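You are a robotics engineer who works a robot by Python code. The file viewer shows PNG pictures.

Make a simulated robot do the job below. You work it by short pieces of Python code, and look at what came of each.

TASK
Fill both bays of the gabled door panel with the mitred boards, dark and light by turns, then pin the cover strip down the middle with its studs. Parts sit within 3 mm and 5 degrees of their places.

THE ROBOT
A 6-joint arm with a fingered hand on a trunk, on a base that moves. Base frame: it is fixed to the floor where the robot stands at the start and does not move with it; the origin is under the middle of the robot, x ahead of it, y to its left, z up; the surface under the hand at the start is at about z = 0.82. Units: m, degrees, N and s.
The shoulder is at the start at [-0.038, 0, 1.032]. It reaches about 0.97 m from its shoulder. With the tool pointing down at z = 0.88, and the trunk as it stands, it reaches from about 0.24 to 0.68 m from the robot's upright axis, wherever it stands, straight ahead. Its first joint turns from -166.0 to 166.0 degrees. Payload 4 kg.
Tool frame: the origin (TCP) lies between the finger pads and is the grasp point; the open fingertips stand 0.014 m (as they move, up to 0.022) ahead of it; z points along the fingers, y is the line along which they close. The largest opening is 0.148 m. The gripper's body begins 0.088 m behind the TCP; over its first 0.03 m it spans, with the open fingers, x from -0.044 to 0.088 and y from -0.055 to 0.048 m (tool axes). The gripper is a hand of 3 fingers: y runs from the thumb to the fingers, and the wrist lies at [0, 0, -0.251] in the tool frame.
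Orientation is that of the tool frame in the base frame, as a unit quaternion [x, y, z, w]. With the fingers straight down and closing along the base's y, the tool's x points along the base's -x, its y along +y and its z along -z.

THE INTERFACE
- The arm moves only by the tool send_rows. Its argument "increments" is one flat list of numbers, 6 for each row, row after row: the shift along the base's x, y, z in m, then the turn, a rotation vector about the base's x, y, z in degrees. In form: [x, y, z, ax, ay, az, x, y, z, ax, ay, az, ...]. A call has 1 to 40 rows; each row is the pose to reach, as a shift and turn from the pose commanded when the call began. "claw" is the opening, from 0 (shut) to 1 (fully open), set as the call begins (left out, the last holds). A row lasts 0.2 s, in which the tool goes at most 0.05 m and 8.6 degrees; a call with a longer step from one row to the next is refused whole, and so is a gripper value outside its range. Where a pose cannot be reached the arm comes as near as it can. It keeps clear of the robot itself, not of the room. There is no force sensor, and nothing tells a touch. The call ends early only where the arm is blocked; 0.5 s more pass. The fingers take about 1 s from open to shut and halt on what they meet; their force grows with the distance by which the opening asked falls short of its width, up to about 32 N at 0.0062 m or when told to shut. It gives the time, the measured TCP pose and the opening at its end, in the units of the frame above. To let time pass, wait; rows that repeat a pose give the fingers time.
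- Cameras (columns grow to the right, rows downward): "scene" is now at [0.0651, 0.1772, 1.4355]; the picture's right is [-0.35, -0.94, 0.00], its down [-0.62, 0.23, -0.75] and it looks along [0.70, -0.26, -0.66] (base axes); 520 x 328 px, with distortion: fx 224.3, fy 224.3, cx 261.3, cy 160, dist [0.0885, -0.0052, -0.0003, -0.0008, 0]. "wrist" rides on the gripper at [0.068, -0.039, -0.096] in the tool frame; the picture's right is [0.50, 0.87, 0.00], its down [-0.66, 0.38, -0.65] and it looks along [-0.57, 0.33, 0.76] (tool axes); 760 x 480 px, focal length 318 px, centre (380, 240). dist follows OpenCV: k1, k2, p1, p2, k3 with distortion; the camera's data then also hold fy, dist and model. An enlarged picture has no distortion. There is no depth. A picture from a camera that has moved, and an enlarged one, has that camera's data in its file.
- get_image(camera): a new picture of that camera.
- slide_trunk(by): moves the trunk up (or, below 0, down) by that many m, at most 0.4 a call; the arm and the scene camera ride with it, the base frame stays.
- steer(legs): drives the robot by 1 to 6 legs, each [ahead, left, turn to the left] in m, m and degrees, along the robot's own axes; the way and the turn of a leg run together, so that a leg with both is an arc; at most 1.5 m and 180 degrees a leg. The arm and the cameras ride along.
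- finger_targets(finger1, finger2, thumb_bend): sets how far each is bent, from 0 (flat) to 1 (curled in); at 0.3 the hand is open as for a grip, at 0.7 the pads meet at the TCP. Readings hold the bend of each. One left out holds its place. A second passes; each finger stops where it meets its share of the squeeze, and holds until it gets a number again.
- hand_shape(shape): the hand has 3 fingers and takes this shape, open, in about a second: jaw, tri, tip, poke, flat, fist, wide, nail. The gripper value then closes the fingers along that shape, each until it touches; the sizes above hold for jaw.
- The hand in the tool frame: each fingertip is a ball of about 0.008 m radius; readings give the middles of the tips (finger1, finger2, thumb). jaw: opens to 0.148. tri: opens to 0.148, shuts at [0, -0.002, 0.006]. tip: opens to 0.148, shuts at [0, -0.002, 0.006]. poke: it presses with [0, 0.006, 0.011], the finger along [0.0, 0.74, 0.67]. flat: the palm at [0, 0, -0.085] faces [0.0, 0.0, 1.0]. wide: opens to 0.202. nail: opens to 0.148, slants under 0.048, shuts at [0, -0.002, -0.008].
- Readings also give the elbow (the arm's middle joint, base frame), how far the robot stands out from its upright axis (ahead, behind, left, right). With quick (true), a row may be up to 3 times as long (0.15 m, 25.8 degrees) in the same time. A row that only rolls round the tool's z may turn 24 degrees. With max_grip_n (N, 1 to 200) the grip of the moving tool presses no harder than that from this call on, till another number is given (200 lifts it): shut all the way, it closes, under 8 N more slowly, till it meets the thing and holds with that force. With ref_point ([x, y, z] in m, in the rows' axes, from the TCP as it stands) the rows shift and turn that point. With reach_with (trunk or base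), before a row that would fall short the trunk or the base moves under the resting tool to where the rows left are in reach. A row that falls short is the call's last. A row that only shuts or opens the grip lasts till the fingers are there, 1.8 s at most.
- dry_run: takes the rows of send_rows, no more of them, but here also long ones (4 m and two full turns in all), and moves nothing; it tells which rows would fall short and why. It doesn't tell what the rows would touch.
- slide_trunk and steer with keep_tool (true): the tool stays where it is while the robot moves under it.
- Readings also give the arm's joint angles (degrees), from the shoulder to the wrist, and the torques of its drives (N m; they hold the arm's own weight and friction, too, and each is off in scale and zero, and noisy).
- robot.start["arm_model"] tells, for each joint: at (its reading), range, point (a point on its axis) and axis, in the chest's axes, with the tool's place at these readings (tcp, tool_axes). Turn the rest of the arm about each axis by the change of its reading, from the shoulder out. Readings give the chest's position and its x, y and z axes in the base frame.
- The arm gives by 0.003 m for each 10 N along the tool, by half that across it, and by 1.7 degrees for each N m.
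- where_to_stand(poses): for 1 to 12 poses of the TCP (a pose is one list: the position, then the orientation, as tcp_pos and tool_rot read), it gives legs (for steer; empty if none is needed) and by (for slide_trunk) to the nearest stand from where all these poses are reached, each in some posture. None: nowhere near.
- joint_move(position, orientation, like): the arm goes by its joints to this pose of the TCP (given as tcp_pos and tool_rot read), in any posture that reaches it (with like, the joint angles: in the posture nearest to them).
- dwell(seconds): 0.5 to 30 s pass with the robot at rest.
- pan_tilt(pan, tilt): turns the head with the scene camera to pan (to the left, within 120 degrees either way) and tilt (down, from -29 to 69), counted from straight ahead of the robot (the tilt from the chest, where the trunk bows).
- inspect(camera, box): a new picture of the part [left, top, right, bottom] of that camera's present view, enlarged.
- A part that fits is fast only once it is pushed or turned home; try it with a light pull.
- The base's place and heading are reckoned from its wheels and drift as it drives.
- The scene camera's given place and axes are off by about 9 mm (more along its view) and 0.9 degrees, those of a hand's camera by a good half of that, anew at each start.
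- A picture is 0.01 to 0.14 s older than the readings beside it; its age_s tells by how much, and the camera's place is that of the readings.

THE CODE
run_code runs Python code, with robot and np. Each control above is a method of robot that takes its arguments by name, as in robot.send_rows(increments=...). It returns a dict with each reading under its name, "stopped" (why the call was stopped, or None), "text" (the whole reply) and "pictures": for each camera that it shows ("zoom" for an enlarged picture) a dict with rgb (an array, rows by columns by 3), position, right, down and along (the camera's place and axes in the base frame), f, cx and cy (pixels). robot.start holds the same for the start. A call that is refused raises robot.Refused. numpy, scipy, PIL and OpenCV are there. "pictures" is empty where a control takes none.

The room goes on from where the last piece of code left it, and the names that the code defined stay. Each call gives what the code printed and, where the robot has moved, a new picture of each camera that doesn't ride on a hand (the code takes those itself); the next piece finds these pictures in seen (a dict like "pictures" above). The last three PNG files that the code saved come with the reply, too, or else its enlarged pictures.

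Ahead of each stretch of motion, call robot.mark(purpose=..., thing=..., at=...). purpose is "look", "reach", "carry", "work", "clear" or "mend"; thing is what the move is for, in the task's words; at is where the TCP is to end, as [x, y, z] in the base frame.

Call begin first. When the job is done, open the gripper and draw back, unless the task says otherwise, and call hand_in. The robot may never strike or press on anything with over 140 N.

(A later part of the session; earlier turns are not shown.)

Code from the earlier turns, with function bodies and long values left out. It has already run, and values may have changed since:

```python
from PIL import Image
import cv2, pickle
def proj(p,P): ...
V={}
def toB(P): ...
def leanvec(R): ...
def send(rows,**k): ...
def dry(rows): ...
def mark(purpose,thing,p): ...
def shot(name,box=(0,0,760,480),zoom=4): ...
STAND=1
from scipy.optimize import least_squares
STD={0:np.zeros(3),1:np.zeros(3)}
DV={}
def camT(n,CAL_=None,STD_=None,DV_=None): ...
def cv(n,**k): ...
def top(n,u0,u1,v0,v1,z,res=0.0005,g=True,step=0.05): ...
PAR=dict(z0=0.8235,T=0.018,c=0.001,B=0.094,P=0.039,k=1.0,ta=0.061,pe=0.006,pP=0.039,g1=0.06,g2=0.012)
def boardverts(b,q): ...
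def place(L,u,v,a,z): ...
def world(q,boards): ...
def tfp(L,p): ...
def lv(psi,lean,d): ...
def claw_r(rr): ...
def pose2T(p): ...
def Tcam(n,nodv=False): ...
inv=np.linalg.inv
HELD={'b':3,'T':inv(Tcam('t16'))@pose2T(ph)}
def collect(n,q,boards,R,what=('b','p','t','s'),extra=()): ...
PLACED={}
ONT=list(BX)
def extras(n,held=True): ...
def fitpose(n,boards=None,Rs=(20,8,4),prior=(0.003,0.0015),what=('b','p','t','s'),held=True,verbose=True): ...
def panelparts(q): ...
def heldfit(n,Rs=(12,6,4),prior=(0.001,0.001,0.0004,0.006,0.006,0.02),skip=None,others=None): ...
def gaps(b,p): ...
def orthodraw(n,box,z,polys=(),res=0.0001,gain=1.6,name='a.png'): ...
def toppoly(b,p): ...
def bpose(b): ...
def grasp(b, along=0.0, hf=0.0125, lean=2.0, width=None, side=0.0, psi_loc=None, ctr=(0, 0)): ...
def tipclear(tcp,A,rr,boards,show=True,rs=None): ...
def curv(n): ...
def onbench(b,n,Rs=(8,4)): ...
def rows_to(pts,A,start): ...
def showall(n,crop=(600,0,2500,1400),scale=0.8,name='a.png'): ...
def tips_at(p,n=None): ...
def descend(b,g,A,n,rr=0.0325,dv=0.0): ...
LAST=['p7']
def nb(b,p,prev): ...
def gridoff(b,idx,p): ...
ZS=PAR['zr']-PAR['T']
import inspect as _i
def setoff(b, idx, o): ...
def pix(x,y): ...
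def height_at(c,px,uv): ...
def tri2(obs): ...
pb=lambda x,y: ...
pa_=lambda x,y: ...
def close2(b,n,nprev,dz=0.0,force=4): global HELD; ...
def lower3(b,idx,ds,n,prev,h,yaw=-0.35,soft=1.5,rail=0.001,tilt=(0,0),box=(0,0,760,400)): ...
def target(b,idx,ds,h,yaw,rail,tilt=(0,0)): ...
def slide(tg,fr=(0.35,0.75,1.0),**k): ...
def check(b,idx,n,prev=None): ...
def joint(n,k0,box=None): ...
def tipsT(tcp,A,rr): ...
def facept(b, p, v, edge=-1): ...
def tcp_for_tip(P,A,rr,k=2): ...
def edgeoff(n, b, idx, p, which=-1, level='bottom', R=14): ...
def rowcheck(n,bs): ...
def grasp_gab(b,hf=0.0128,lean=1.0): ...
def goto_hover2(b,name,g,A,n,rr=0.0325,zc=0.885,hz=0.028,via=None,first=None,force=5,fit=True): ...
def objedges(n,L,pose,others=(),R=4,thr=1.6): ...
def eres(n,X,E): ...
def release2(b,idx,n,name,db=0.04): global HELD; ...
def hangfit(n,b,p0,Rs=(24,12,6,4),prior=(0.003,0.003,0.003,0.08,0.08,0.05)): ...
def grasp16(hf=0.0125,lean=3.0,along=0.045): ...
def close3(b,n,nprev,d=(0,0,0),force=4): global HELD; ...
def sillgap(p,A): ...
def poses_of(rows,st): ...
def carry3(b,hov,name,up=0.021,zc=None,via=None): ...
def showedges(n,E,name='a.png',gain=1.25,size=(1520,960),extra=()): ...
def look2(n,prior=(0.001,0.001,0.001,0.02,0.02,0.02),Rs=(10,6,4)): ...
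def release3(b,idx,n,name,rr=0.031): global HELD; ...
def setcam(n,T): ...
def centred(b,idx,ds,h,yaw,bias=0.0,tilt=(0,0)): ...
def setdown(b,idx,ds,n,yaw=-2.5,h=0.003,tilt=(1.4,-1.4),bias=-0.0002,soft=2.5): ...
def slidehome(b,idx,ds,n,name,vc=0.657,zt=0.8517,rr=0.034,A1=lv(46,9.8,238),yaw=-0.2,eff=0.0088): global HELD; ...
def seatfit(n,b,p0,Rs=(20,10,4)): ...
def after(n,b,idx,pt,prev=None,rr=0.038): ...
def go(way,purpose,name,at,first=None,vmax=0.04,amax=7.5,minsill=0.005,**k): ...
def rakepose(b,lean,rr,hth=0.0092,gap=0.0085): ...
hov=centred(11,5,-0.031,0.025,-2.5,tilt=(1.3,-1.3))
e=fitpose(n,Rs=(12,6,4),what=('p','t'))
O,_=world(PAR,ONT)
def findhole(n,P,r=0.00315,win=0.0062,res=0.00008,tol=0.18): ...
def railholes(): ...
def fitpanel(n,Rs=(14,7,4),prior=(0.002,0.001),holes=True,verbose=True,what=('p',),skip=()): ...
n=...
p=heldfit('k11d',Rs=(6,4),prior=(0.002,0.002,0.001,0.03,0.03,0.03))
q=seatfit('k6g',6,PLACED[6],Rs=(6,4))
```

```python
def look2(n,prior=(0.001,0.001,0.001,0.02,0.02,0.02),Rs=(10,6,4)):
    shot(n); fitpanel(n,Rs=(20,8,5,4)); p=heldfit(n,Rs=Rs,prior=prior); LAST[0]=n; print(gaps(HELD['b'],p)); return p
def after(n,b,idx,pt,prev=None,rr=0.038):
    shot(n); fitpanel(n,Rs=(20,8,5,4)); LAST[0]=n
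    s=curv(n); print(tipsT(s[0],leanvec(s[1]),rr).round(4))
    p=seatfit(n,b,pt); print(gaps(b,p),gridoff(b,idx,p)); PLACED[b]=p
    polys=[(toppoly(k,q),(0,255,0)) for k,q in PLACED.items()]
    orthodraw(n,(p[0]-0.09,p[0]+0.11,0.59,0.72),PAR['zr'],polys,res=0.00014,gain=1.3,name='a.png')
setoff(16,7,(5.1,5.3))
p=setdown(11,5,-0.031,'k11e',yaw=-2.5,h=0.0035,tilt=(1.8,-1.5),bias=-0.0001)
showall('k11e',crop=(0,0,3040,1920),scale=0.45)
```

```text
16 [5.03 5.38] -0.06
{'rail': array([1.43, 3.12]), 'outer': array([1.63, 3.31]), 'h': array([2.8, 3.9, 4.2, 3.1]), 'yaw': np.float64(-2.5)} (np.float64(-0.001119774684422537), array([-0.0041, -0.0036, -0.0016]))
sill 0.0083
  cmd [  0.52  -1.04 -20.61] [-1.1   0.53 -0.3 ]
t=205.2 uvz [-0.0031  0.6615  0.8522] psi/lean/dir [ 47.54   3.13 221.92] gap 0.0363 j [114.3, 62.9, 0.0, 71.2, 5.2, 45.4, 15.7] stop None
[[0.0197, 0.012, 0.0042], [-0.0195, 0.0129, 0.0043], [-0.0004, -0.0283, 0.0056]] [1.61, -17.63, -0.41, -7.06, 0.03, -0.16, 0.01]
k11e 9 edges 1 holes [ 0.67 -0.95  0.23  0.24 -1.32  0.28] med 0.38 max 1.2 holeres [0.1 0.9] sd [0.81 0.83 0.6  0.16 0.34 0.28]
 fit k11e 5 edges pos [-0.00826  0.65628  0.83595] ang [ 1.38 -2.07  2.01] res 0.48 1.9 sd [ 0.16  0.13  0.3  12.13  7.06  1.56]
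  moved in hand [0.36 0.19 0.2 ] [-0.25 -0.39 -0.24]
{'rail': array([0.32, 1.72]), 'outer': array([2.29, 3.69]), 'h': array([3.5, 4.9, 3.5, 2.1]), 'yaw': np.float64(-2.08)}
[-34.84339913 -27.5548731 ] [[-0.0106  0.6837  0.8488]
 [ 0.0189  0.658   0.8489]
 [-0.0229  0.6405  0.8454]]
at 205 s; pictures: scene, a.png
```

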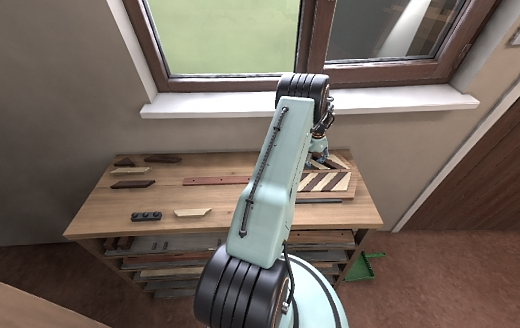

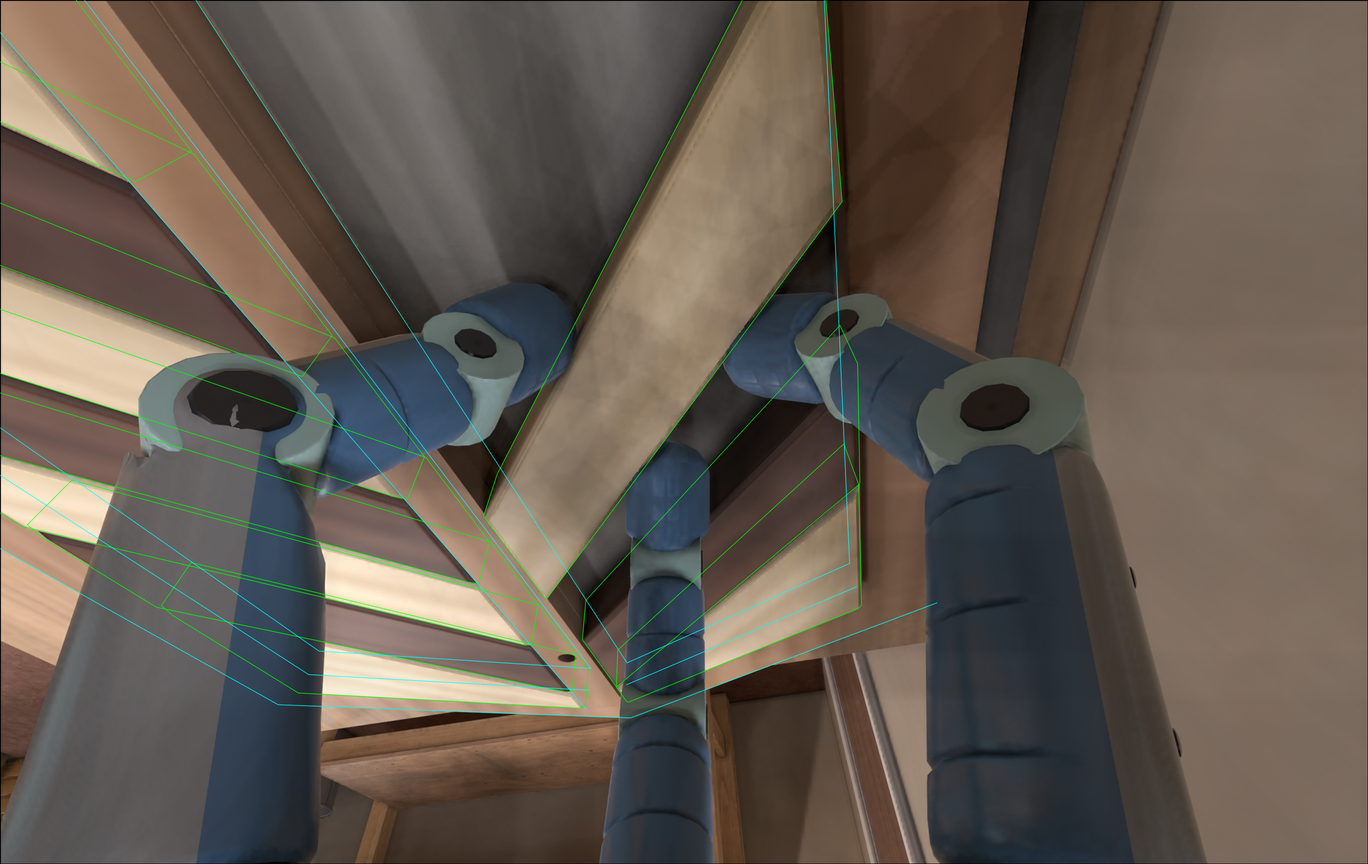

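```python
def slidehome(b,idx,ds,n,name,vc=0.659,zt=0.8480,rr=0.038,A1=lv(45,12.3,232),yaw=-0.3,eff=0.0088):
    global HELD
    A1=np.array(A1); st=curv(LAST[0]); a0=leanvec(st[1]); p=HELD['p'].copy(); p[2]=ZS; p[3:5]=0
    pt=centred(b,idx,ds,0.001,yaw); pt[2]=ZS
    u0=facept(b,p,vc,0)-0.0113-0.002; u1=facept(b,pt,vc,0)-eff
    P0=tcp_for_tip([u0,vc,zt],A1,rr); P1=tcp_for_tip([u1,vc,zt],A1,rr); print('tips',tipsT(P1,A1,rr).round(4),'travel',round(u1-u0,4))
    s1=st[0]+[-0.0012,-0.0012,0.0005]; th0=tipsT(s1,a0,rr)[2]; rows=[np.r_[toB(s1-st[0]),0,0,0]]
    for f,fa in ((0.25,0.35),(0.62,0.72),(1,1)):
        am=a0+(A1-a0)*fa; th=th0+(np.array([u0,vc,zt])-th0)*[f,f,fa]; rows+=list(rows_to([tcp_for_tip(th,am,rr)],am,st))
    rows=np.r_[rows,rows_to([P0+(P1-P0)*f for f in (0.18,0.44,0.68,0.86,0.96,1.0)],A1,st)]
    PLACED[b]=p; HELD=None
    for x in poses_of(rows,st)[:4]: print(round(sillgap(*x),4),[(t[0],float(t[1]),t[2][0][0],float(t[2][0][1])) for t in tipclear(x[0],x[1],rr,[],show=False)])
    assert min(sillgap(*x) for x in poses_of(rows,st))>0.005
    dr=dry(rows); assert dr['text'].startswith('every'), dr['text']
    mark('work',name,P1); r=send(rows,claw=claw_r(rr),max_grip_n=10); print(r['fingertips'],r['joint torques'])
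    PLACED[b]=pt; after(n,b,idx,pt,rr=rr)
slidehome(11,5,0.0043,'k11f','light mitred board')
```

```text
tips [[ 0.0116  0.7215  0.8609]
 [ 0.0583  0.6751  0.8592]
 [-0.0046  0.659   0.848 ]] travel 0.0401
0.01 [('f1', 24.3, 'ff', 1.9), ('f2', 24.5, 'P11', 2.5), ('th', 21.4, 'P11', 11.1)]
0.0128 [('f1', 28.8, 'ff', 2.8), ('f2', 28.5, 'P6', 4.1), ('th', 22.4, 'P11', 8.6)]
0.0131 [('f1', 33.7, 'ff', 7.5), ('f2', 32.6, 'P6', 3.4), ('th', 23.6, 'P11', 4.9)]
0.0103 [('f1', 37.3, 'ff', 11.2), ('f2', 35.6, 'P6', 3.5), ('th', 24.4, 'P11', 1.1)]
10 rows: every row is in reach
t=207.6 uvz [0.0217 0.6841 0.8613] psi/lean/dir [ 44.86  12.18 231.71] gap 0.0602 j [114.9, 61.4, 0.0, 74.0, 3.1, 35.1, 19.6] stop None
[[0.0334, 0.0205, 0.0062], [-0.0324, 0.0192, 0.0061], [-0.0006, -0.0376, 0.0062]] [1.48, -17.58, -0.43, -7.06, -0.06, -0.56, 0.04]
k11f 6 edges 1 holes [-0.28  0.42  0.15 -0.65 -0.61  2.08] med 0.38 max 1.1 holeres [0.1 0.3] sd [0.82 1.33 0.98 0.21 0.3  0.33]
[[ 0.0131  0.7203  0.8596]
 [ 0.0596  0.6738  0.858 ]
 [-0.0032  0.6579  0.8467]]
 fit k11f 5 edges pos [0.02584 0.65706 0.83349] ang [0.02 0.05 0.25] res 1.1 1.8 sd [0.12 0.09 0.09 1.9  1.9  1.16]
{'rail': array([0.27, 0.49]), 'outer': array([0.58, 0.81]), 'h': array([1., 1., 1., 1.]), 'yaw': np.float64(-0.33)} [3.77544143 5.03098644]
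at 208 s; pictures: scene, a.png
```

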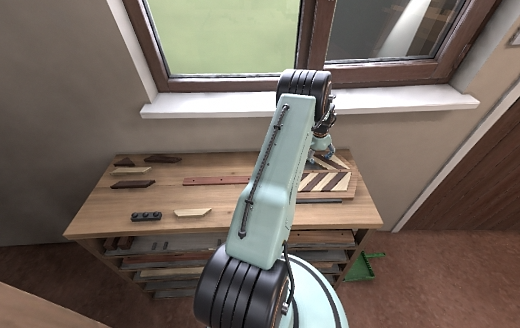

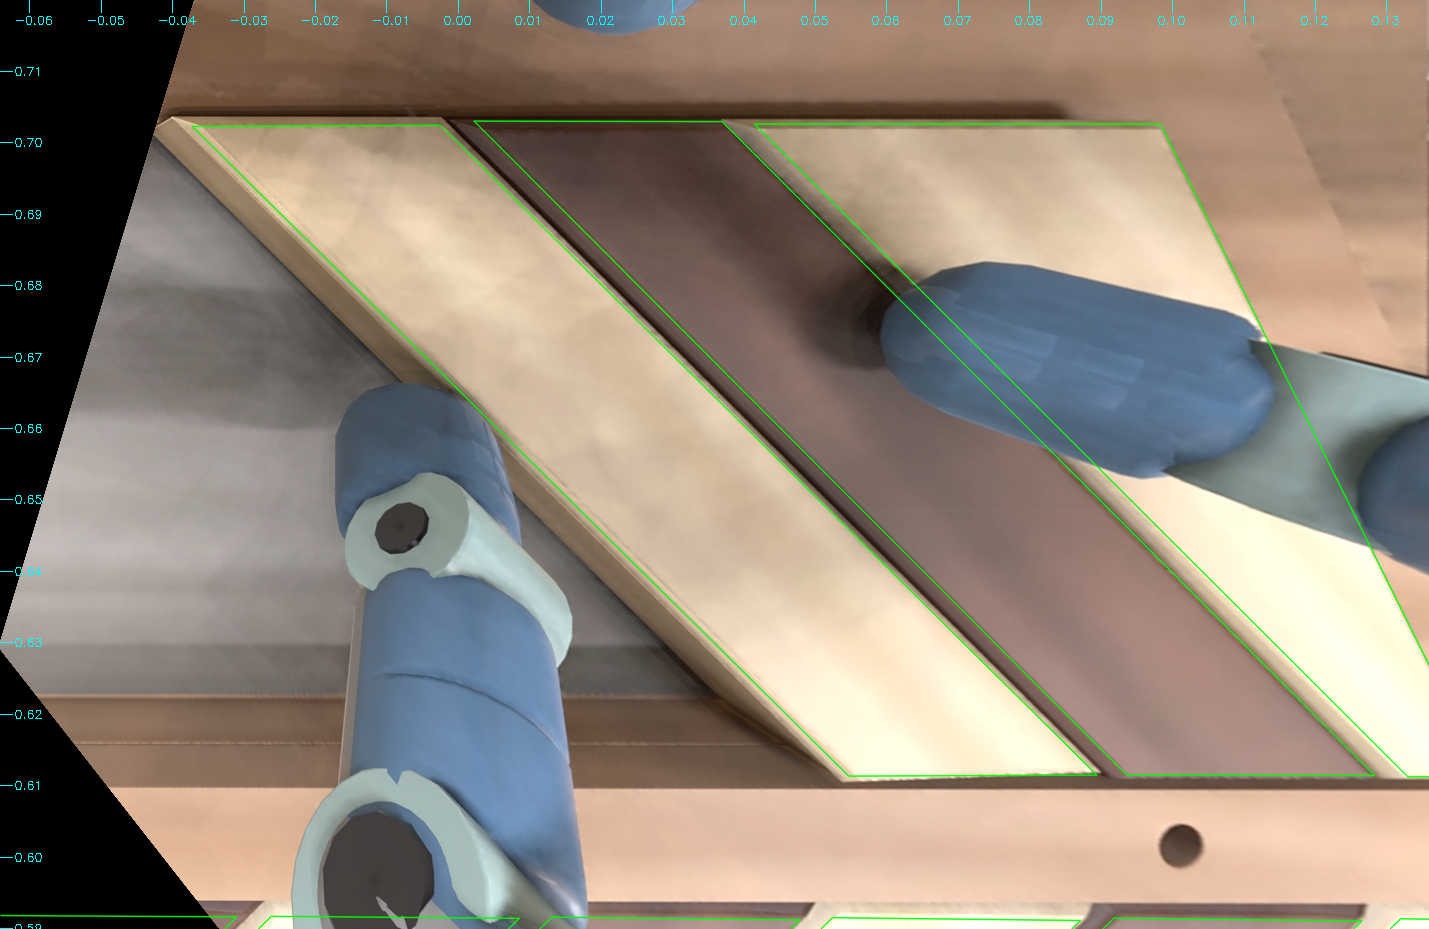

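```python
setoff(11,5,(4.4,5.1))
def leave_to(b,name,g,A,n,rr,zc=0.895,hz=0.028,vpath=None):
    st=curv(LAST[0]); p0=st[0]; a0=leanvec(st[1]); hov=g+[0,0,hz]; A=np.array(A); da=A-a0; da[0]=(da[0]+180)%360-180
    d=hov-p0; e=np.r_[d[:2]/np.linalg.norm(d[:2]),0]
    way=[(p0+[-0.006,-0.004,0.014],a0),(np.array([p0[0]-0.04,min(p0[1]-0.02,0.662),zc]),a0+da*0.1),(np.r_[(hov-e*0.035)[:2],zc],a0+da*0.92),(hov,A)]
    go(way,'reach',name,g,first=[-0.003,-0.001,0.001],claw=claw_r(rr),max_grip_n=5)
    shot(n); fitpose(n,what=('b','p','t','s')); LAST[0]=n
    p=onbench(b,n,Rs=(12,6,4)); print('board moved',((p-bpose(b))[:2]*1000).round(1),np.degrees(p[5]-bpose(b)[5]).round(2)); PAR.update({'u%d'%b:p[0],'v%d'%b:p[1],'a%d'%b:p[5]})
g,A,rr=grasp(5,hf=0.0128,lean=4.0); print(g,A,rr); tipclear(g,A,0.0318,ONT)
leave_to(5,'dark mitred board',g,A,'k5a',0.0318)
g,A,rr=grasp(5,hf=0.0128,lean=4.0)
showall('k5a',crop=(0,0,3040,1920),scale=0.5)
```

```text
11 [4.35 5.16] -0.2
[-0.75532124  0.58149338  0.84093083] [ 9.01846895e+01  1.28937344e-02 -3.99997922e+00] 0.026699100655033458
[('f1', np.float64(12.5), [(5, np.float64(0.9)), (9, np.float64(29.9))]), ('f2', np.float64(12.5), [(5, np.float64(0.8)), (9, np.float64(31.1))]), ('th', np.float64(9.2), [(5, np.float64(3.2)), (9, np.float64(77.4))])]
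sill [0.012 0.014 0.024 0.031 0.038 0.043 0.047 0.051 0.055 0.058 0.061 0.064
 0.066 0.069 0.071 0.073 0.075 0.078 0.08  0.083 0.09  0.105 0.117 0.123]
24 rows: every row is in reach
t=213.0 uvz [-0.7554  0.5834  0.869 ] psi/lean/dir [ 90.5    4.13 271.27] gap 0.0471 j [46.0, 66.6, 0.0, 47.0, 1.2, 59.6, 44.4] stop None
k5a 30 edges [ 1.71 -0.64 -1.7   0.35 -0.44 -1.01] med 0.67 max 2.4 sd [0.76 0.41 0.36 0.08 0.15 0.06]
 fit k5a 5 edges pos [-0.75531  0.57511  0.82358] ang [ 0.    0.   45.19] res 0.25 0.6 sd [0.1  0.05 0.95]
board moved [-0. -0.] 0.01
at 213 s; pictures: scene, a.png
```

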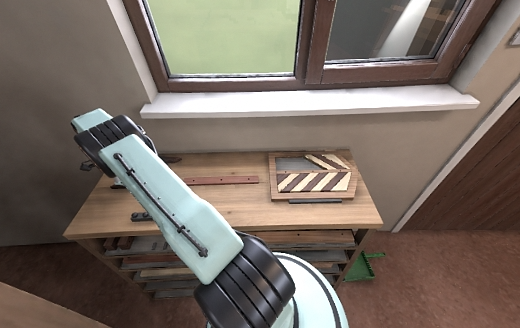

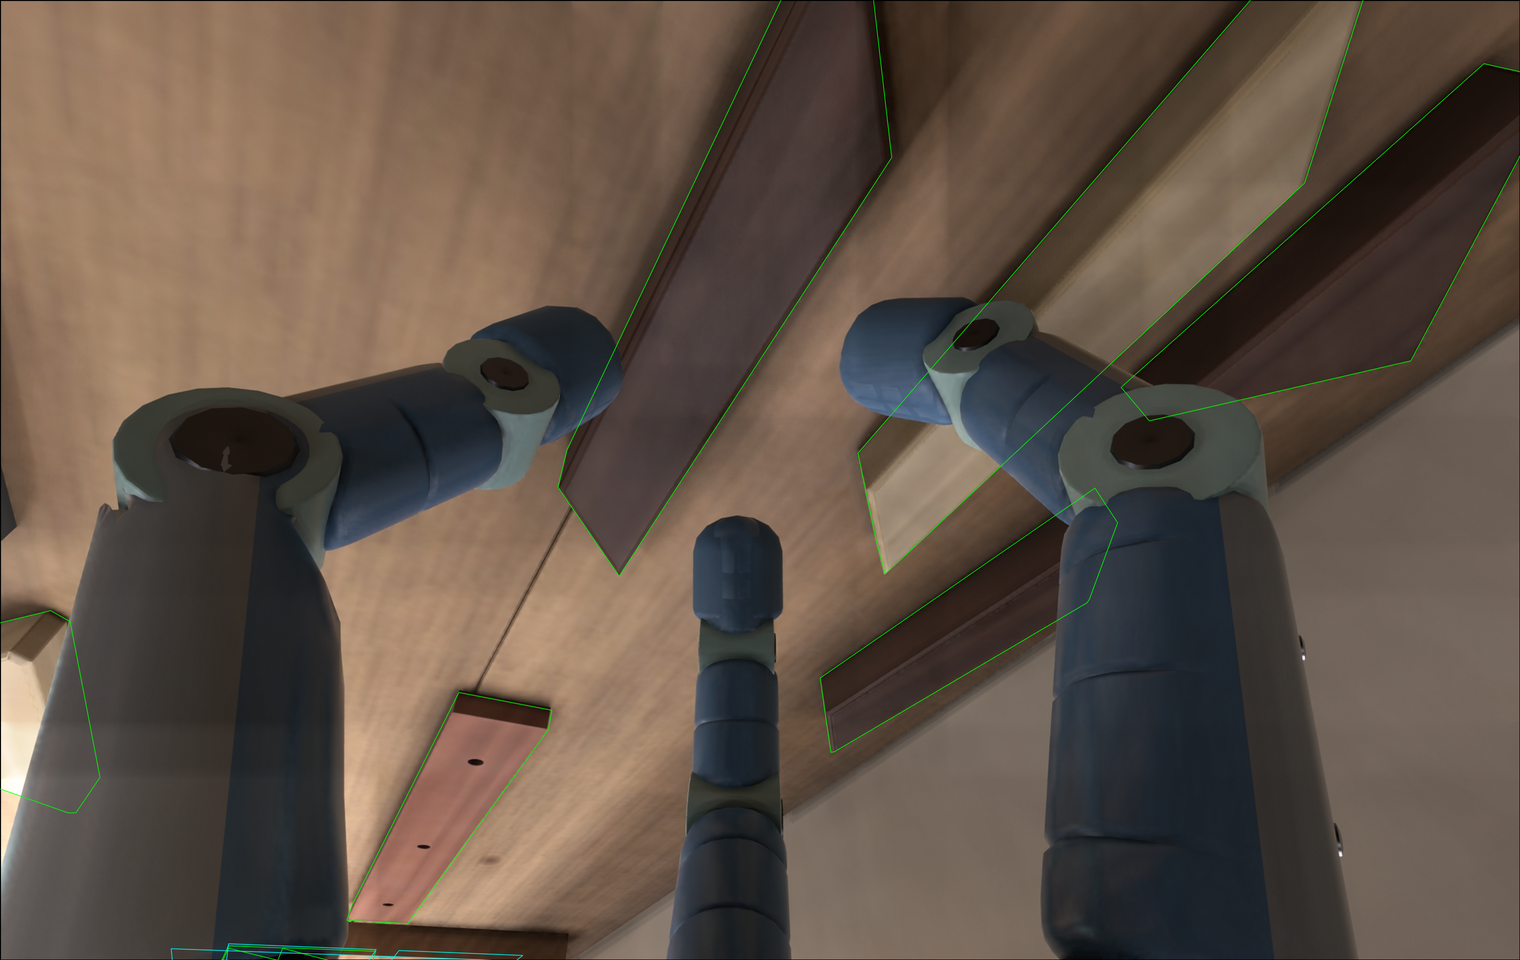

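```python
err=descend(5,g,A,'k5b',dv=0.0006,rr=0.0318)
if np.abs(err).max()<0.002:
    d=np.where(np.abs(err)>0.0007,err,0); d[2]=min(d[2],0)
    p=close3(5,'k5c','k5b',d=d)
    showall('k5c',crop=(600,0,2400,1400),scale=0.5)
else: showall('k5b',scale=0.5)
```

```text
[('f1', np.float64(12.5), [(5, np.float64(1.5)), (9, np.float64(29.3))]), ('f2', np.float64(12.5), [(5, np.float64(1.4)), (9, np.float64(30.5))]), ('th', np.float64(9.2), [(5, np.float64(2.6)), (9, np.float64(76.8))])]
t=214.0 uvz [-0.7537  0.5837  0.8418] psi/lean/dir [ 90.14   3.84 269.  ] gap 0.0471 j [45.9, 69.8, 0.0, 44.9, 1.4, 58.8, 44.7] stop None
[1.05, -18.45, -0.43, -8.07, 0.03, 0.05, 0.02]
k5b 18 edges [ 0.86  1.14  0.8   0.48 -0.29 -0.16] med 0.51 max 1.6 sd [0.81 0.42 0.64 0.07 0.16 0.07]
err [-0.6  0.7  1.3] [-0.06  0.08  0.12]
[('f1', np.float64(13.8), [(5, np.float64(2.2)), (9, np.float64(28.6))]), ('f2', np.float64(13.7), [(5, np.float64(2.1)), (9, np.float64(29.7))]), ('th', np.float64(10.5), [(5, np.float64(1.9)), (9, np.float64(76.1))])]
t=214.9 uvz [-0.755   0.5827  0.8411] psi/lean/dir [ 90.14   3.84 269.  ] gap 0.0341 j [45.8, 69.7, 0.0, 45.2, 1.4, 58.5, 44.8] stop None
[[0.0197, 0.012, 0.0067], [-0.0203, 0.0116, 0.0071], [0.0, -0.0301, 0.0057]] [1.23, -18.69, -0.11, -7.96, 0.09, 0.06, -0.02]
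t=215.6 uvz [-0.755   0.5825  0.8408] psi/lean/dir [ 90.14   3.84 269.  ] gap 0.0329 j [45.8, 69.7, 0.0, 45.2, 1.4, 58.5, 44.8] stop None
[[0.0149, 0.0104, 0.0048], [-0.0149, 0.0099, 0.0051], [0.0002, -0.0298, 0.0053]] [1.5, -18.81, -0.33, -8.04, 0.0, -0.11, 0.03]
k5c 17 edges [-0.24  0.8   1.42  0.29 -0.92 -0.22] med 0.75 max 1.9 sd [0.81 0.62 0.79 0.18 0.19 0.11]
 fit k5c 5 edges pos [-0.75552  0.57353  0.824  ] ang [ 3.38 -0.13 45.08] res 0.36 0.6 sd [ 0.16  0.07  0.26 10.67  4.08  1.29]
tips above bottom [np.float64(0.0124), np.float64(0.0121), np.float64(0.0092)] piece in tool [-0.0008 -0.0094  0.0159]
at 216 s; pictures: scene, a.png
```

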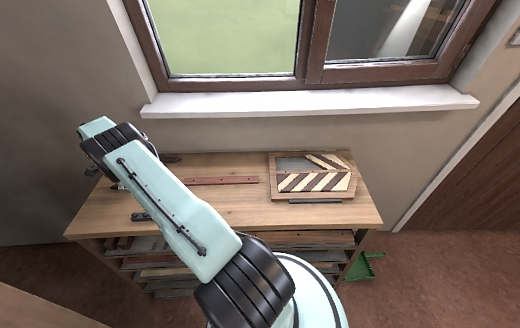

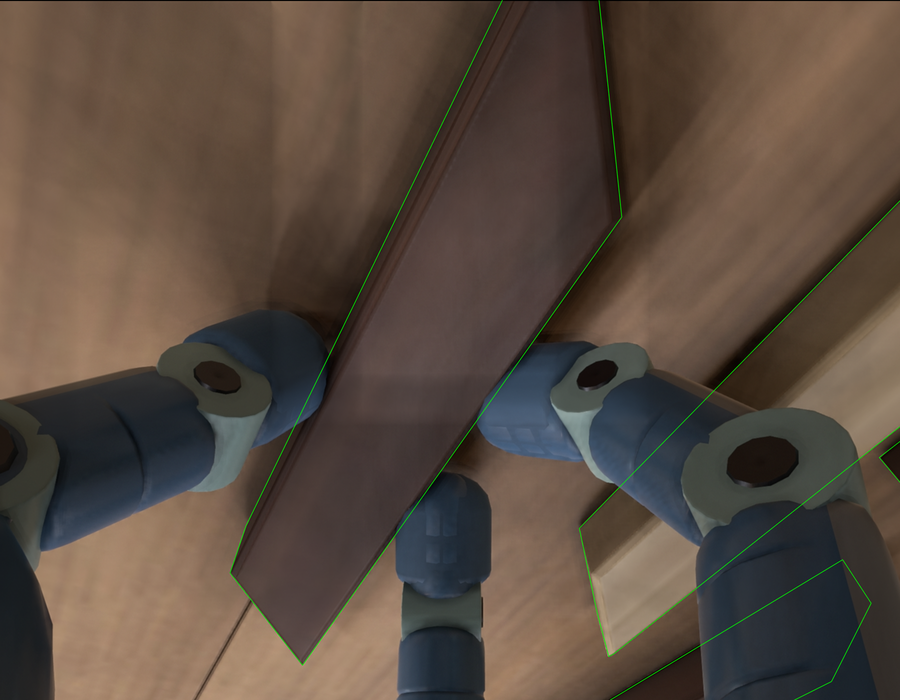

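```python
hov=centred(5,4,-0.030,0.025,-2.7,tilt=(2.0,-2.0)); print(gaps(5,hov),nb(5,hov,11))
carry3(5,hov,'dark mitred board',up=0.022)
p=look2('k5d',prior=(0.002,0.002,0.001,0.03,0.03,0.03),Rs=(20,10,4)); print(gridoff(5,4,p),tips_at(p).round(4))
showall('k5d',crop=(0,0,3040,1920),scale=0.5)
```

```text
{'rail': array([1.63, 3.44]), 'outer': array([1.64, 3.45]), 'h': array([24.4, 25.9, 25.6, 24.1]), 'yaw': np.float64(-2.7)} [37.2  28.46]
sill 0.0068 0.0068 [-0.0417  0.664   0.8739] [47.58 -2.22 -2.53]
23 rows: every row is in reach
t=220.6 uvz [-0.0413  0.665   0.8752] psi/lean/dir [ 47.77   3.44 228.55] gap 0.0332 j [111.3, 58.4, 0.0, 76.0, 5.6, 44.5, 18.3] stop None
[[0.0152, 0.0083, 0.0052], [-0.0149, 0.0099, 0.0051], [0.0, -0.0299, 0.0059]] [1.36, -17.34, -0.29, -7.27, -0.01, -0.03, 0.0]
k5d 9 edges 2 holes [ 1.82 -0.76 -2.47 -0.17 -0.5   0.75] med 0.46 max 1.5 holeres [-0.1  0.1  0.8  0.8] sd [0.6  0.73 0.65 0.13 0.18 0.14]
 fit k5d 5 edges pos [-0.04595  0.65657  0.85641] ang [ 2.26 -4.05  2.41] res 0.8 2.2 sd [ 0.17  0.16  0.38 13.61  8.25  1.91]
  moved in hand [ 1.21 -0.1  -1.81] [ 0.29 -2.14 -0.39]
{'rail': array([0.76, 2.39]), 'outer': array([2.25, 3.88]), 'h': array([24.2, 27.1, 23.7, 20.9]), 'yaw': np.float64(-2.48)}
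[-34.05466962 -25.4885862 ] [[-0.0475  0.68    0.8699]
 [-0.0242  0.661   0.8701]
 [-0.0619  0.6416  0.867 ]]
at 221 s; pictures: scene, a.png
```

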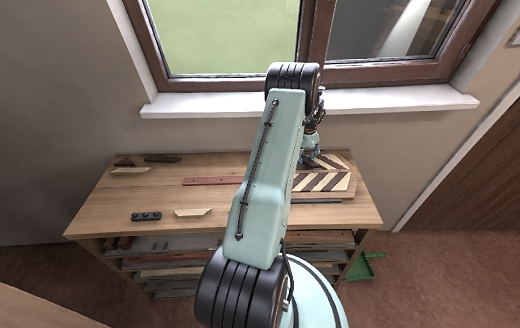

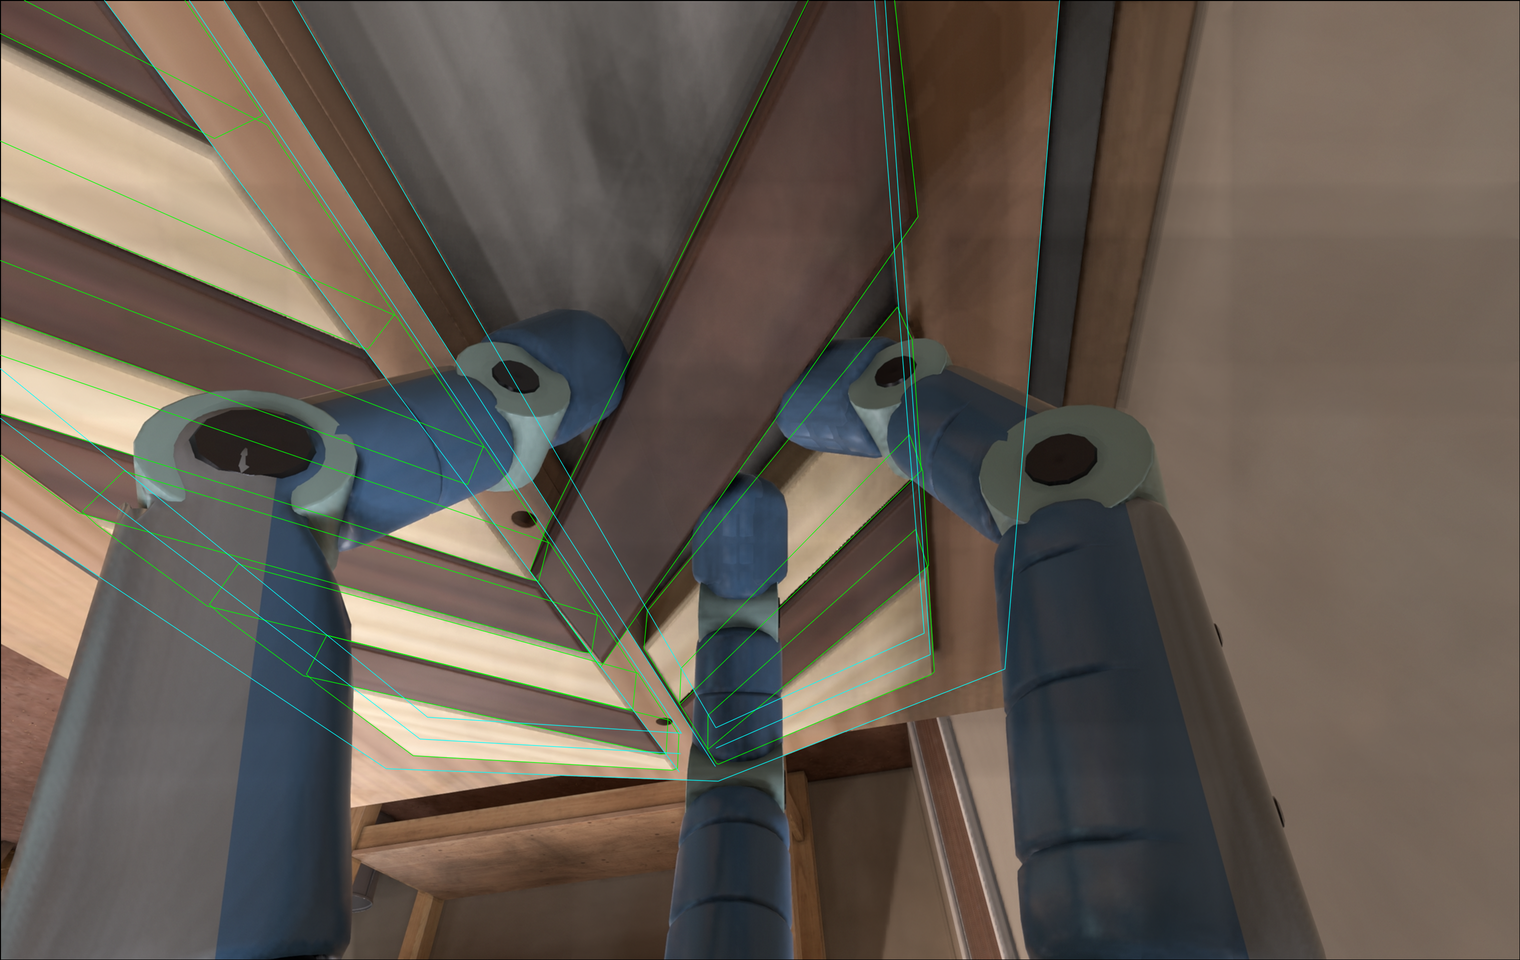

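```python
oth=list(panelparts(PAR)[0].values())
E=objedges('k5d',boardverts(5,PAR),p,oth,R=4); print([(int(e[0]),int(e[1]),e[3]) for e in E],eres('k5d',tfp(boardverts(5,PAR),p),E).round(1))
pc=np.array([-0.75552,0.57353,0.824,*np.radians([3.38,-0.13,45.08])]); HELD['T']=inv(Tcam('k5c'))@pose2T(pc)
p=heldfit('k5d',Rs=(8,5,4),prior=(0.001,0.001,0.001,0.02,0.02,0.02)); print(gaps(5,p))
E=objedges('k5d',boardverts(5,PAR),p,oth,R=4); print([(int(e[0]),int(e[1]),e[3]) for e in E],eres('k5d',tfp(boardverts(5,PAR),p),E).round(1))
im=np.clip((V['k5d']['rgb']/255.)**0.7*255*1.4,0,255).astype(np.uint8)
for x in E:
    a,b=x[2]; cv2.line(im,tuple(np.round(a).astype(int)),tuple(np.round(b).astype(int)),(0,255,0),1)
Image.fromarray(im[0:1420,950:1950]).save('a.png')
```

```text
[(7, 6, 82), (6, 5, 174), (5, 4, 53), (4, 0, 24), (0, 3, 168)] [ 0.8 -1.5  0.7  0.2  1.4 -0.8 -0.  -0.7  4.5  0.5]
 fit k5d 5 edges pos [-0.04729  0.65651  0.85825] ang [ 2.73 -2.56  3.06] res 0.45 1.5 sd [ 0.14  0.11  0.3  10.27  6.44  1.34]
  moved in hand [-0.14 -0.16  0.04] [ 0.76 -0.65  0.27]
{'rail': array([1.08, 3.17]), 'outer': array([2.67, 4.76]), 'h': array([25. , 26.8, 26.6, 24.8]), 'yaw': np.float64(-3.14)}
[(7, 6, 83), (6, 5, 170), (5, 4, 48), (4, 0, 24), (0, 3, 252)] [ 0.2 -0.3 -0.1  0.9 -2.   0.4  0.5  0.4  0.1 -0.3]
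at 221 s; pictures: a.png
```

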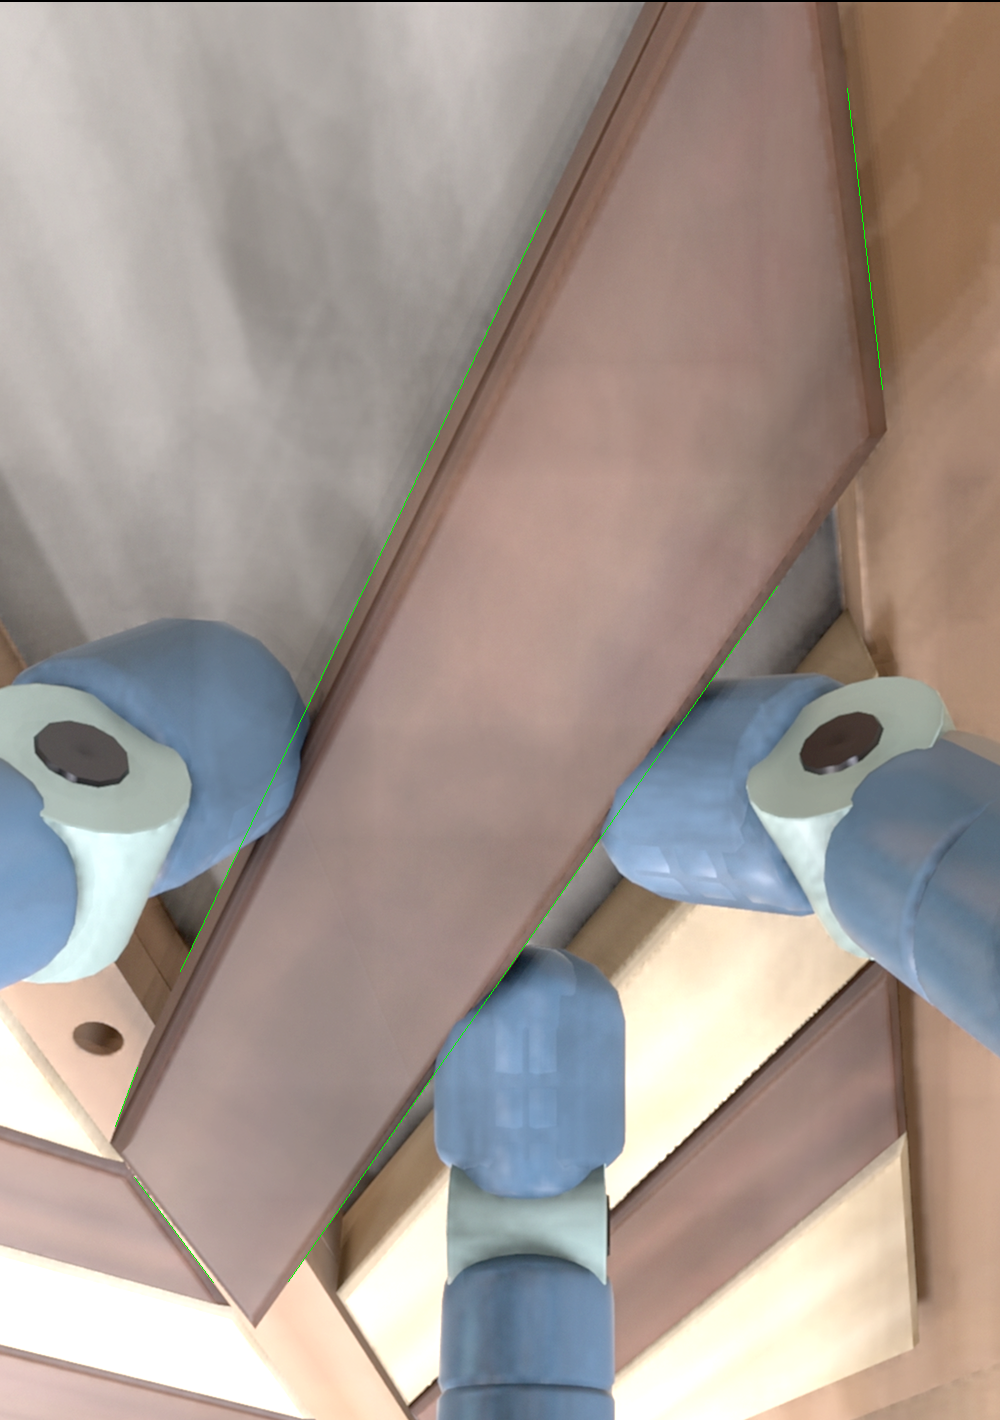

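```python
def fitpts(n,L,p0,E,pts,prior=(0.002,0.002,0.002,0.03,0.03,0.03)):
    c=cv(n)
    def f(x):
        X=tfp(L,p0+x); r=[eres(n,X,E)] if E else []
        for i,px in pts: r.append((proj(c,X[i:i+1])[0][0]-px)/1.5)
        return np.r_[np.concatenate(r),x/np.array(prior)]
    s=least_squares(f,np.zeros(6),x_scale=0.001); print(s.fun.round(1)); return p0+s.x
L=boardverts(5,PAR); print(proj(cv('k5d'),tfp(L,p))[0].round(0)-[950,0])
p=fitpts('k5d',L,p,[e for e in E if (e[0],e[1])!=(5,4)],[(4,(1062,1142)),(5,(1205,1327)),(6,(1836,428))]); print(gaps(5,p))
HELD['p']=p; HELD['T']=inv(Tcam('k5d'))@pose2T(p)
p=setdown(5,4,-0.030,'k5e',yaw=-2.9,h=0.0035,tilt=(2.3,-2.0),bias=0.0)
showall('k5e',crop=(0,0,3040,1920),scale=0.45)
```

```text
[[ 142. 1051.]
 [ 274. 1239.]
 [ 852.  368.]
 [ 772. -263.]
 [ 108. 1144.]
 [ 254. 1331.]
 [ 887.  429.]
 [ 805. -285.]
 [ 119. 1155.]
 [ 250. 1324.]
 [ 869.  434.]
 [ 792. -189.]]
[ 0.3 -0.3 -0.6  0.2 -0.4 -0.1  0.  -0.  -1.1 -0.3  0.6  0.1  0.4  0.5
  0.   0.  -0.2 -0.1  0.2  0. ]
{'rail': array([1.14, 3.27]), 'outer': array([2.64, 4.76]), 'h': array([24.5, 26.1, 26.3, 24.7]), 'yaw': np.float64(-3.17)}
{'rail': array([1.74, 3.69]), 'outer': array([1.75, 3.69]), 'h': array([2.7, 4.1, 4.3, 2.9]), 'yaw': np.float64(-2.9)} (np.float64(-0.000794876752601648), array([-0.004 , -0.0041, -0.0013]))
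sill 0.0066
  cmd [  0.61   0.8  -21.95] [-0.26  0.22 -0.27]
t=222.0 uvz [-0.0404  0.6669  0.8516] psi/lean/dir [ 47.31   3.13 221.81] gap 0.0325 j [110.9, 61.1, 0.0, 74.6, 5.3, 43.6, 19.2] stop None
[[0.0145, 0.0097, 0.0053], [-0.0149, 0.0099, 0.0051], [0.0, -0.0299, 0.0059]] [1.53, -17.2, -0.26, -7.28, 0.05, -0.18, 0.0]
k5e 8 edges 2 holes [ 0.59 -2.03 -0.63 -0.3  -0.33 -0.24] med 0.31 max 1.1 holeres [-0.4  0.3  0.3  1. ] sd [0.5  0.69 0.58 0.12 0.16 0.13]
 fit k5e 5 edges pos [-0.0476   0.6578   0.83567] ang [ 2.98 -2.91  2.06] res 0.19 0.7 sd [ 0.14  0.12  0.3  10.51  5.91  1.34]
  moved in hand [-0.02 -0.02  0.18] [ 0.85 -0.56 -0.52]
{'rail': array([1.85, 3.24]), 'outer': array([0.86, 2.26]), 'h': array([2.3, 4.4, 4.1, 2.1]), 'yaw': np.float64(-2.13)}
[-33.72121747 -26.22501845] [[-0.0462  0.6819  0.8474]
 [-0.0245  0.6621  0.8477]
 [-0.0624  0.6431  0.8447]]
at 222 s; pictures: scene, a.png
```

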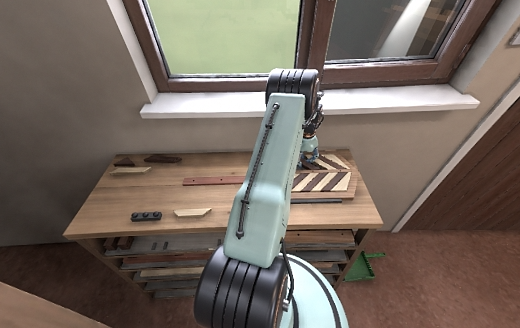

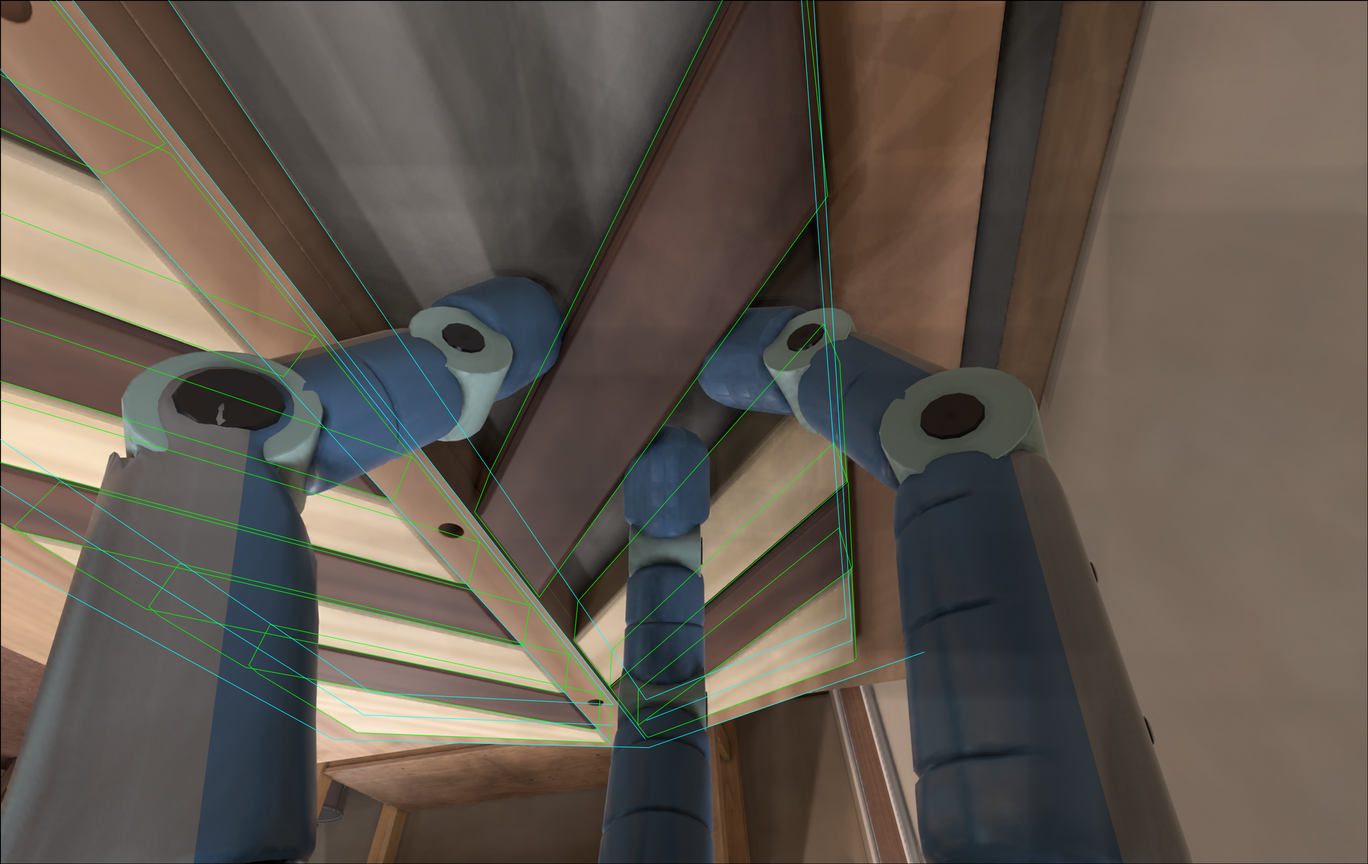

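```python
src=_i.getsource(slidehome).replace("eff=0.0088):","eff=0.0088,back=0.0012):").replace("s1=st[0]+[-0.0012,-0.0012,0.0005]","s1=st[0]+[-back,-back,0.0005]"); exec(src)
slidehome(5,4,0.0033,'k5f','dark mitred board',back=0.0025)
```

```text
tips [[-0.0284  0.7215  0.8609]
 [ 0.0183  0.6751  0.8592]
 [-0.0445  0.659   0.848 ]] travel 0.038
0.0079 [('f1', 24.0, 'ff', 0.3), ('f2', 24.3, 'P5', 2.7), ('th', 21.1, 'P5', 10.7)]
0.0113 [('f1', 28.7, 'ff', 2.5), ('f2', 28.4, 'P11', 2.8), ('th', 22.3, 'P5', 8.3)]
0.0123 [('f1', 33.6, 'ff', 7.4), ('f2', 32.5, 'P11', 2.3), ('th', 23.5, 'P5', 4.8)]
0.0103 [('f1', 37.3, 'ff', 11.2), ('f2', 35.6, 'P11', 2.8), ('th', 24.4, 'P5', 1.2)]
10 rows: every row is in reach
t=224.4 uvz [-0.0164  0.6853  0.8614] psi/lean/dir [ 45.09  12.19 232.36] gap 0.0601 j [111.6, 59.2, 0.0, 78.2, 2.8, 33.0, 22.5] stop None
[[0.0318, 0.0196, 0.0055], [-0.0322, 0.0191, 0.0059], [0.0, -0.0384, 0.0064]] [1.63, -17.1, -0.18, -7.31, -0.08, -0.82, 0.07]
k5f 6 edges 2 holes [ 0.48 -1.06  0.03 -0.74 -0.07  1.09] med 0.34 max 0.9 holeres [-0.3  0.5  0.5  0.9] sd [0.56 1.02 0.85 0.18 0.16 0.13]
[[-0.0271  0.7221  0.8613]
 [ 0.0197  0.6759  0.8595]
 [-0.0431  0.6596  0.8485]]
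 fit k5f 6 edges pos [-0.01333  0.65768  0.83353] ang [-0.05  0.02 -0.14] res 0.92 1.8 sd [0.11 0.07 0.09 1.87 1.83 1.02]
{'rail': array([0.64, 0.59]), 'outer': array([-0.17, -0.21]), 'h': array([1., 1., 1., 1.]), 'yaw': np.float64(0.06)} [4.91486409 4.86665596]
at 224 s; pictures: scene, a.png
```

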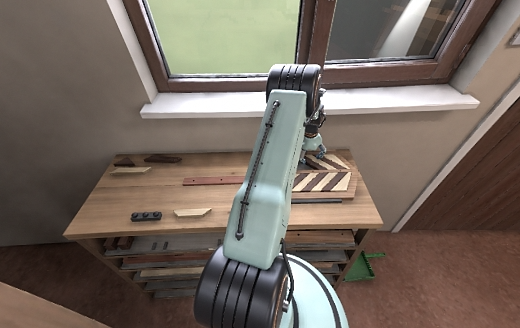

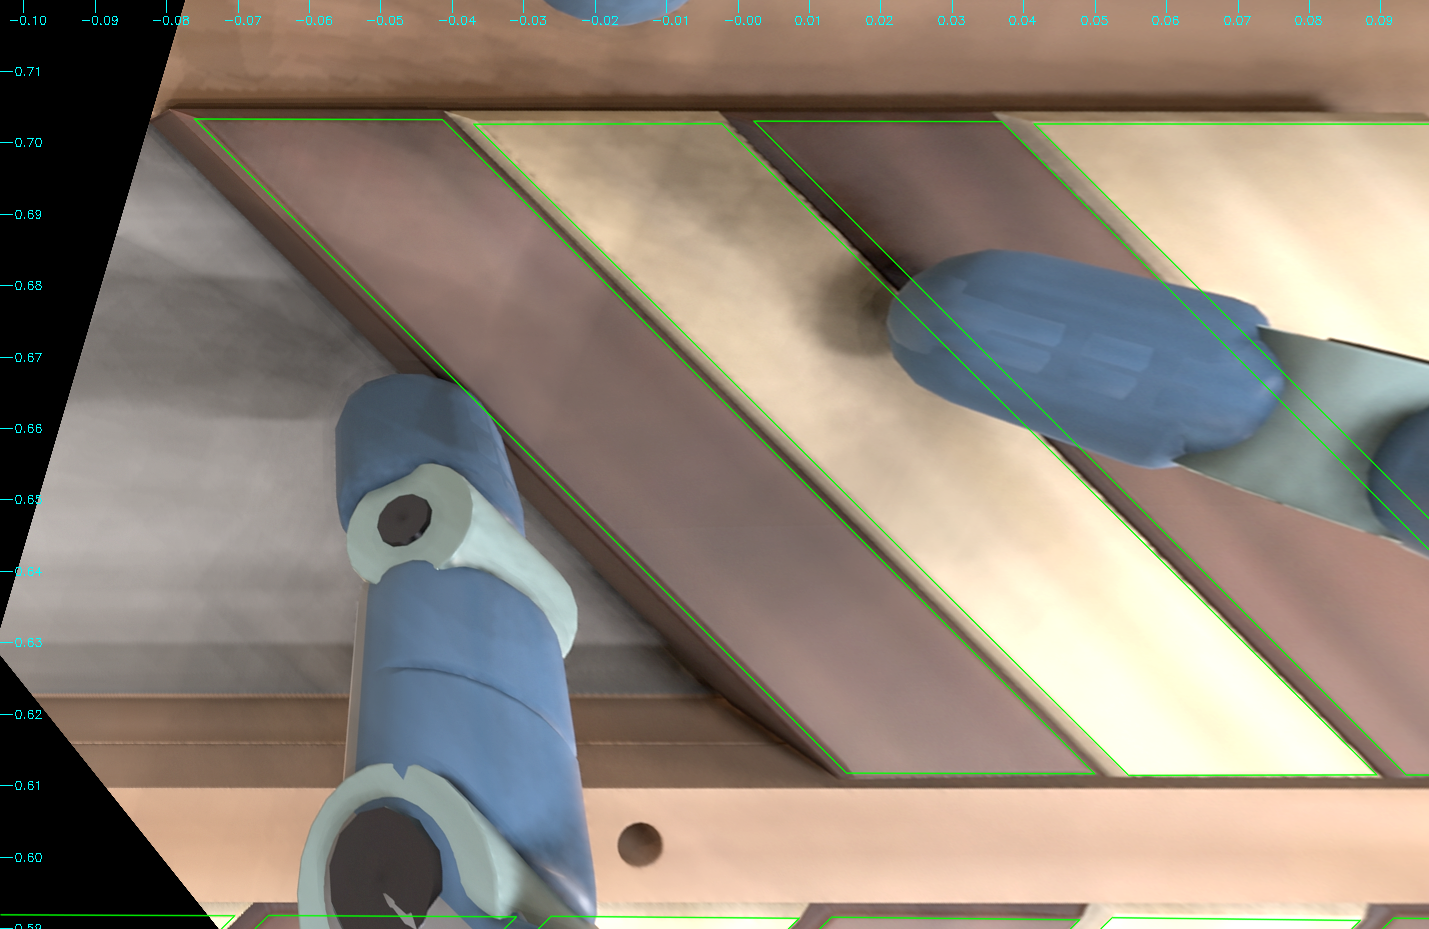

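```python
setoff(5,4,(4.8,4.9)); setoff(11,5,(4.9,5.0))
print([(k,V[k]['cam'],V[k]['stand']) for k in V if V[k]['cam']!='w'], STD, STAND)
print([k for k in V if V[k]['cam']=='w'])
ca,cb=cv('k7a'),cv('k7b')
im=np.concatenate([np.clip((V[k]['rgb'][0:800,0:1000]/255.)**0.7*300,0,255).astype(np.uint8) for k in ('k7a','k7b')],1); Image.fromarray(im).save('a.png')
Image.fromarray(robot.start['pictures']['scene']['rgb']).resize((1040,656)).save('b.png')
```

```text
5 [4.73 4.98] -0.03
11 [4.83 5.08] -0.03
[('s0', 's', 0), ('s1', 's', 0), ('s2', 's', 0), ('s3', 's', 1)] {0: array([-0.00132197, -0.00340456, -0.0118181 ]), 1: array([0., 0., 0.])} 1
['w0', 'w2', 'w3', 'w4', 'w5', 't1', 't2', 't3', 't4', 't5', 't6', 't7', 't8', 't9', 't10', 't11', 't12', 't13', 't14', 't15', 't16', 't17', 't18', 't19', 't20', 't21', 'p1', 'p2', 'p3', 'p4', 'p5', 'p6', 'p7', 'q1', 'q2', 'q3', 'q4', 'q5', 'q6', 'q7', 'r1', 'r2', 'r3', 'r4', 'r5', 'r6', 'r7', 'r8', 'r9', 'r10', 'k4a', 'k4b', 'k4c', 'k4d', 'k4e', 'k4f', 'k4g', 'k4h', 'k10a', 'k10b', 'k10c', 'k10d', 'k10e', 'k10f', 'k10g', 'k10h', 'k10i', 'k7a', 'k7b', 'k7c', 'k7d', 'k7e', 'k7f', 'k7g', 'k7h', 'k7i', 'k7j', 'k7k', 'k7l', 'k7m', 'k7n', 'k12a', 'k12b', 'k12c', 'k12d', 'k12e', 'k12f', 'k12g', 'k12h', 'k12i', 'k16a', 'k16b', 'k16c', 'k16d', 'k16e', 'k16f', 'k16g', 'k6a', 'k6b', 'k6c', 'k6d', 'k6e', 'k6f', 'k6g', 'k11a', 'k11b', 'k11c', 'k11d', 'k11e', 'k11f', 'k5a', 'k5b', 'k5c', 'k5d', 'k5e', 'k5f']
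at 224 s; pictures: a.png, b.png
```

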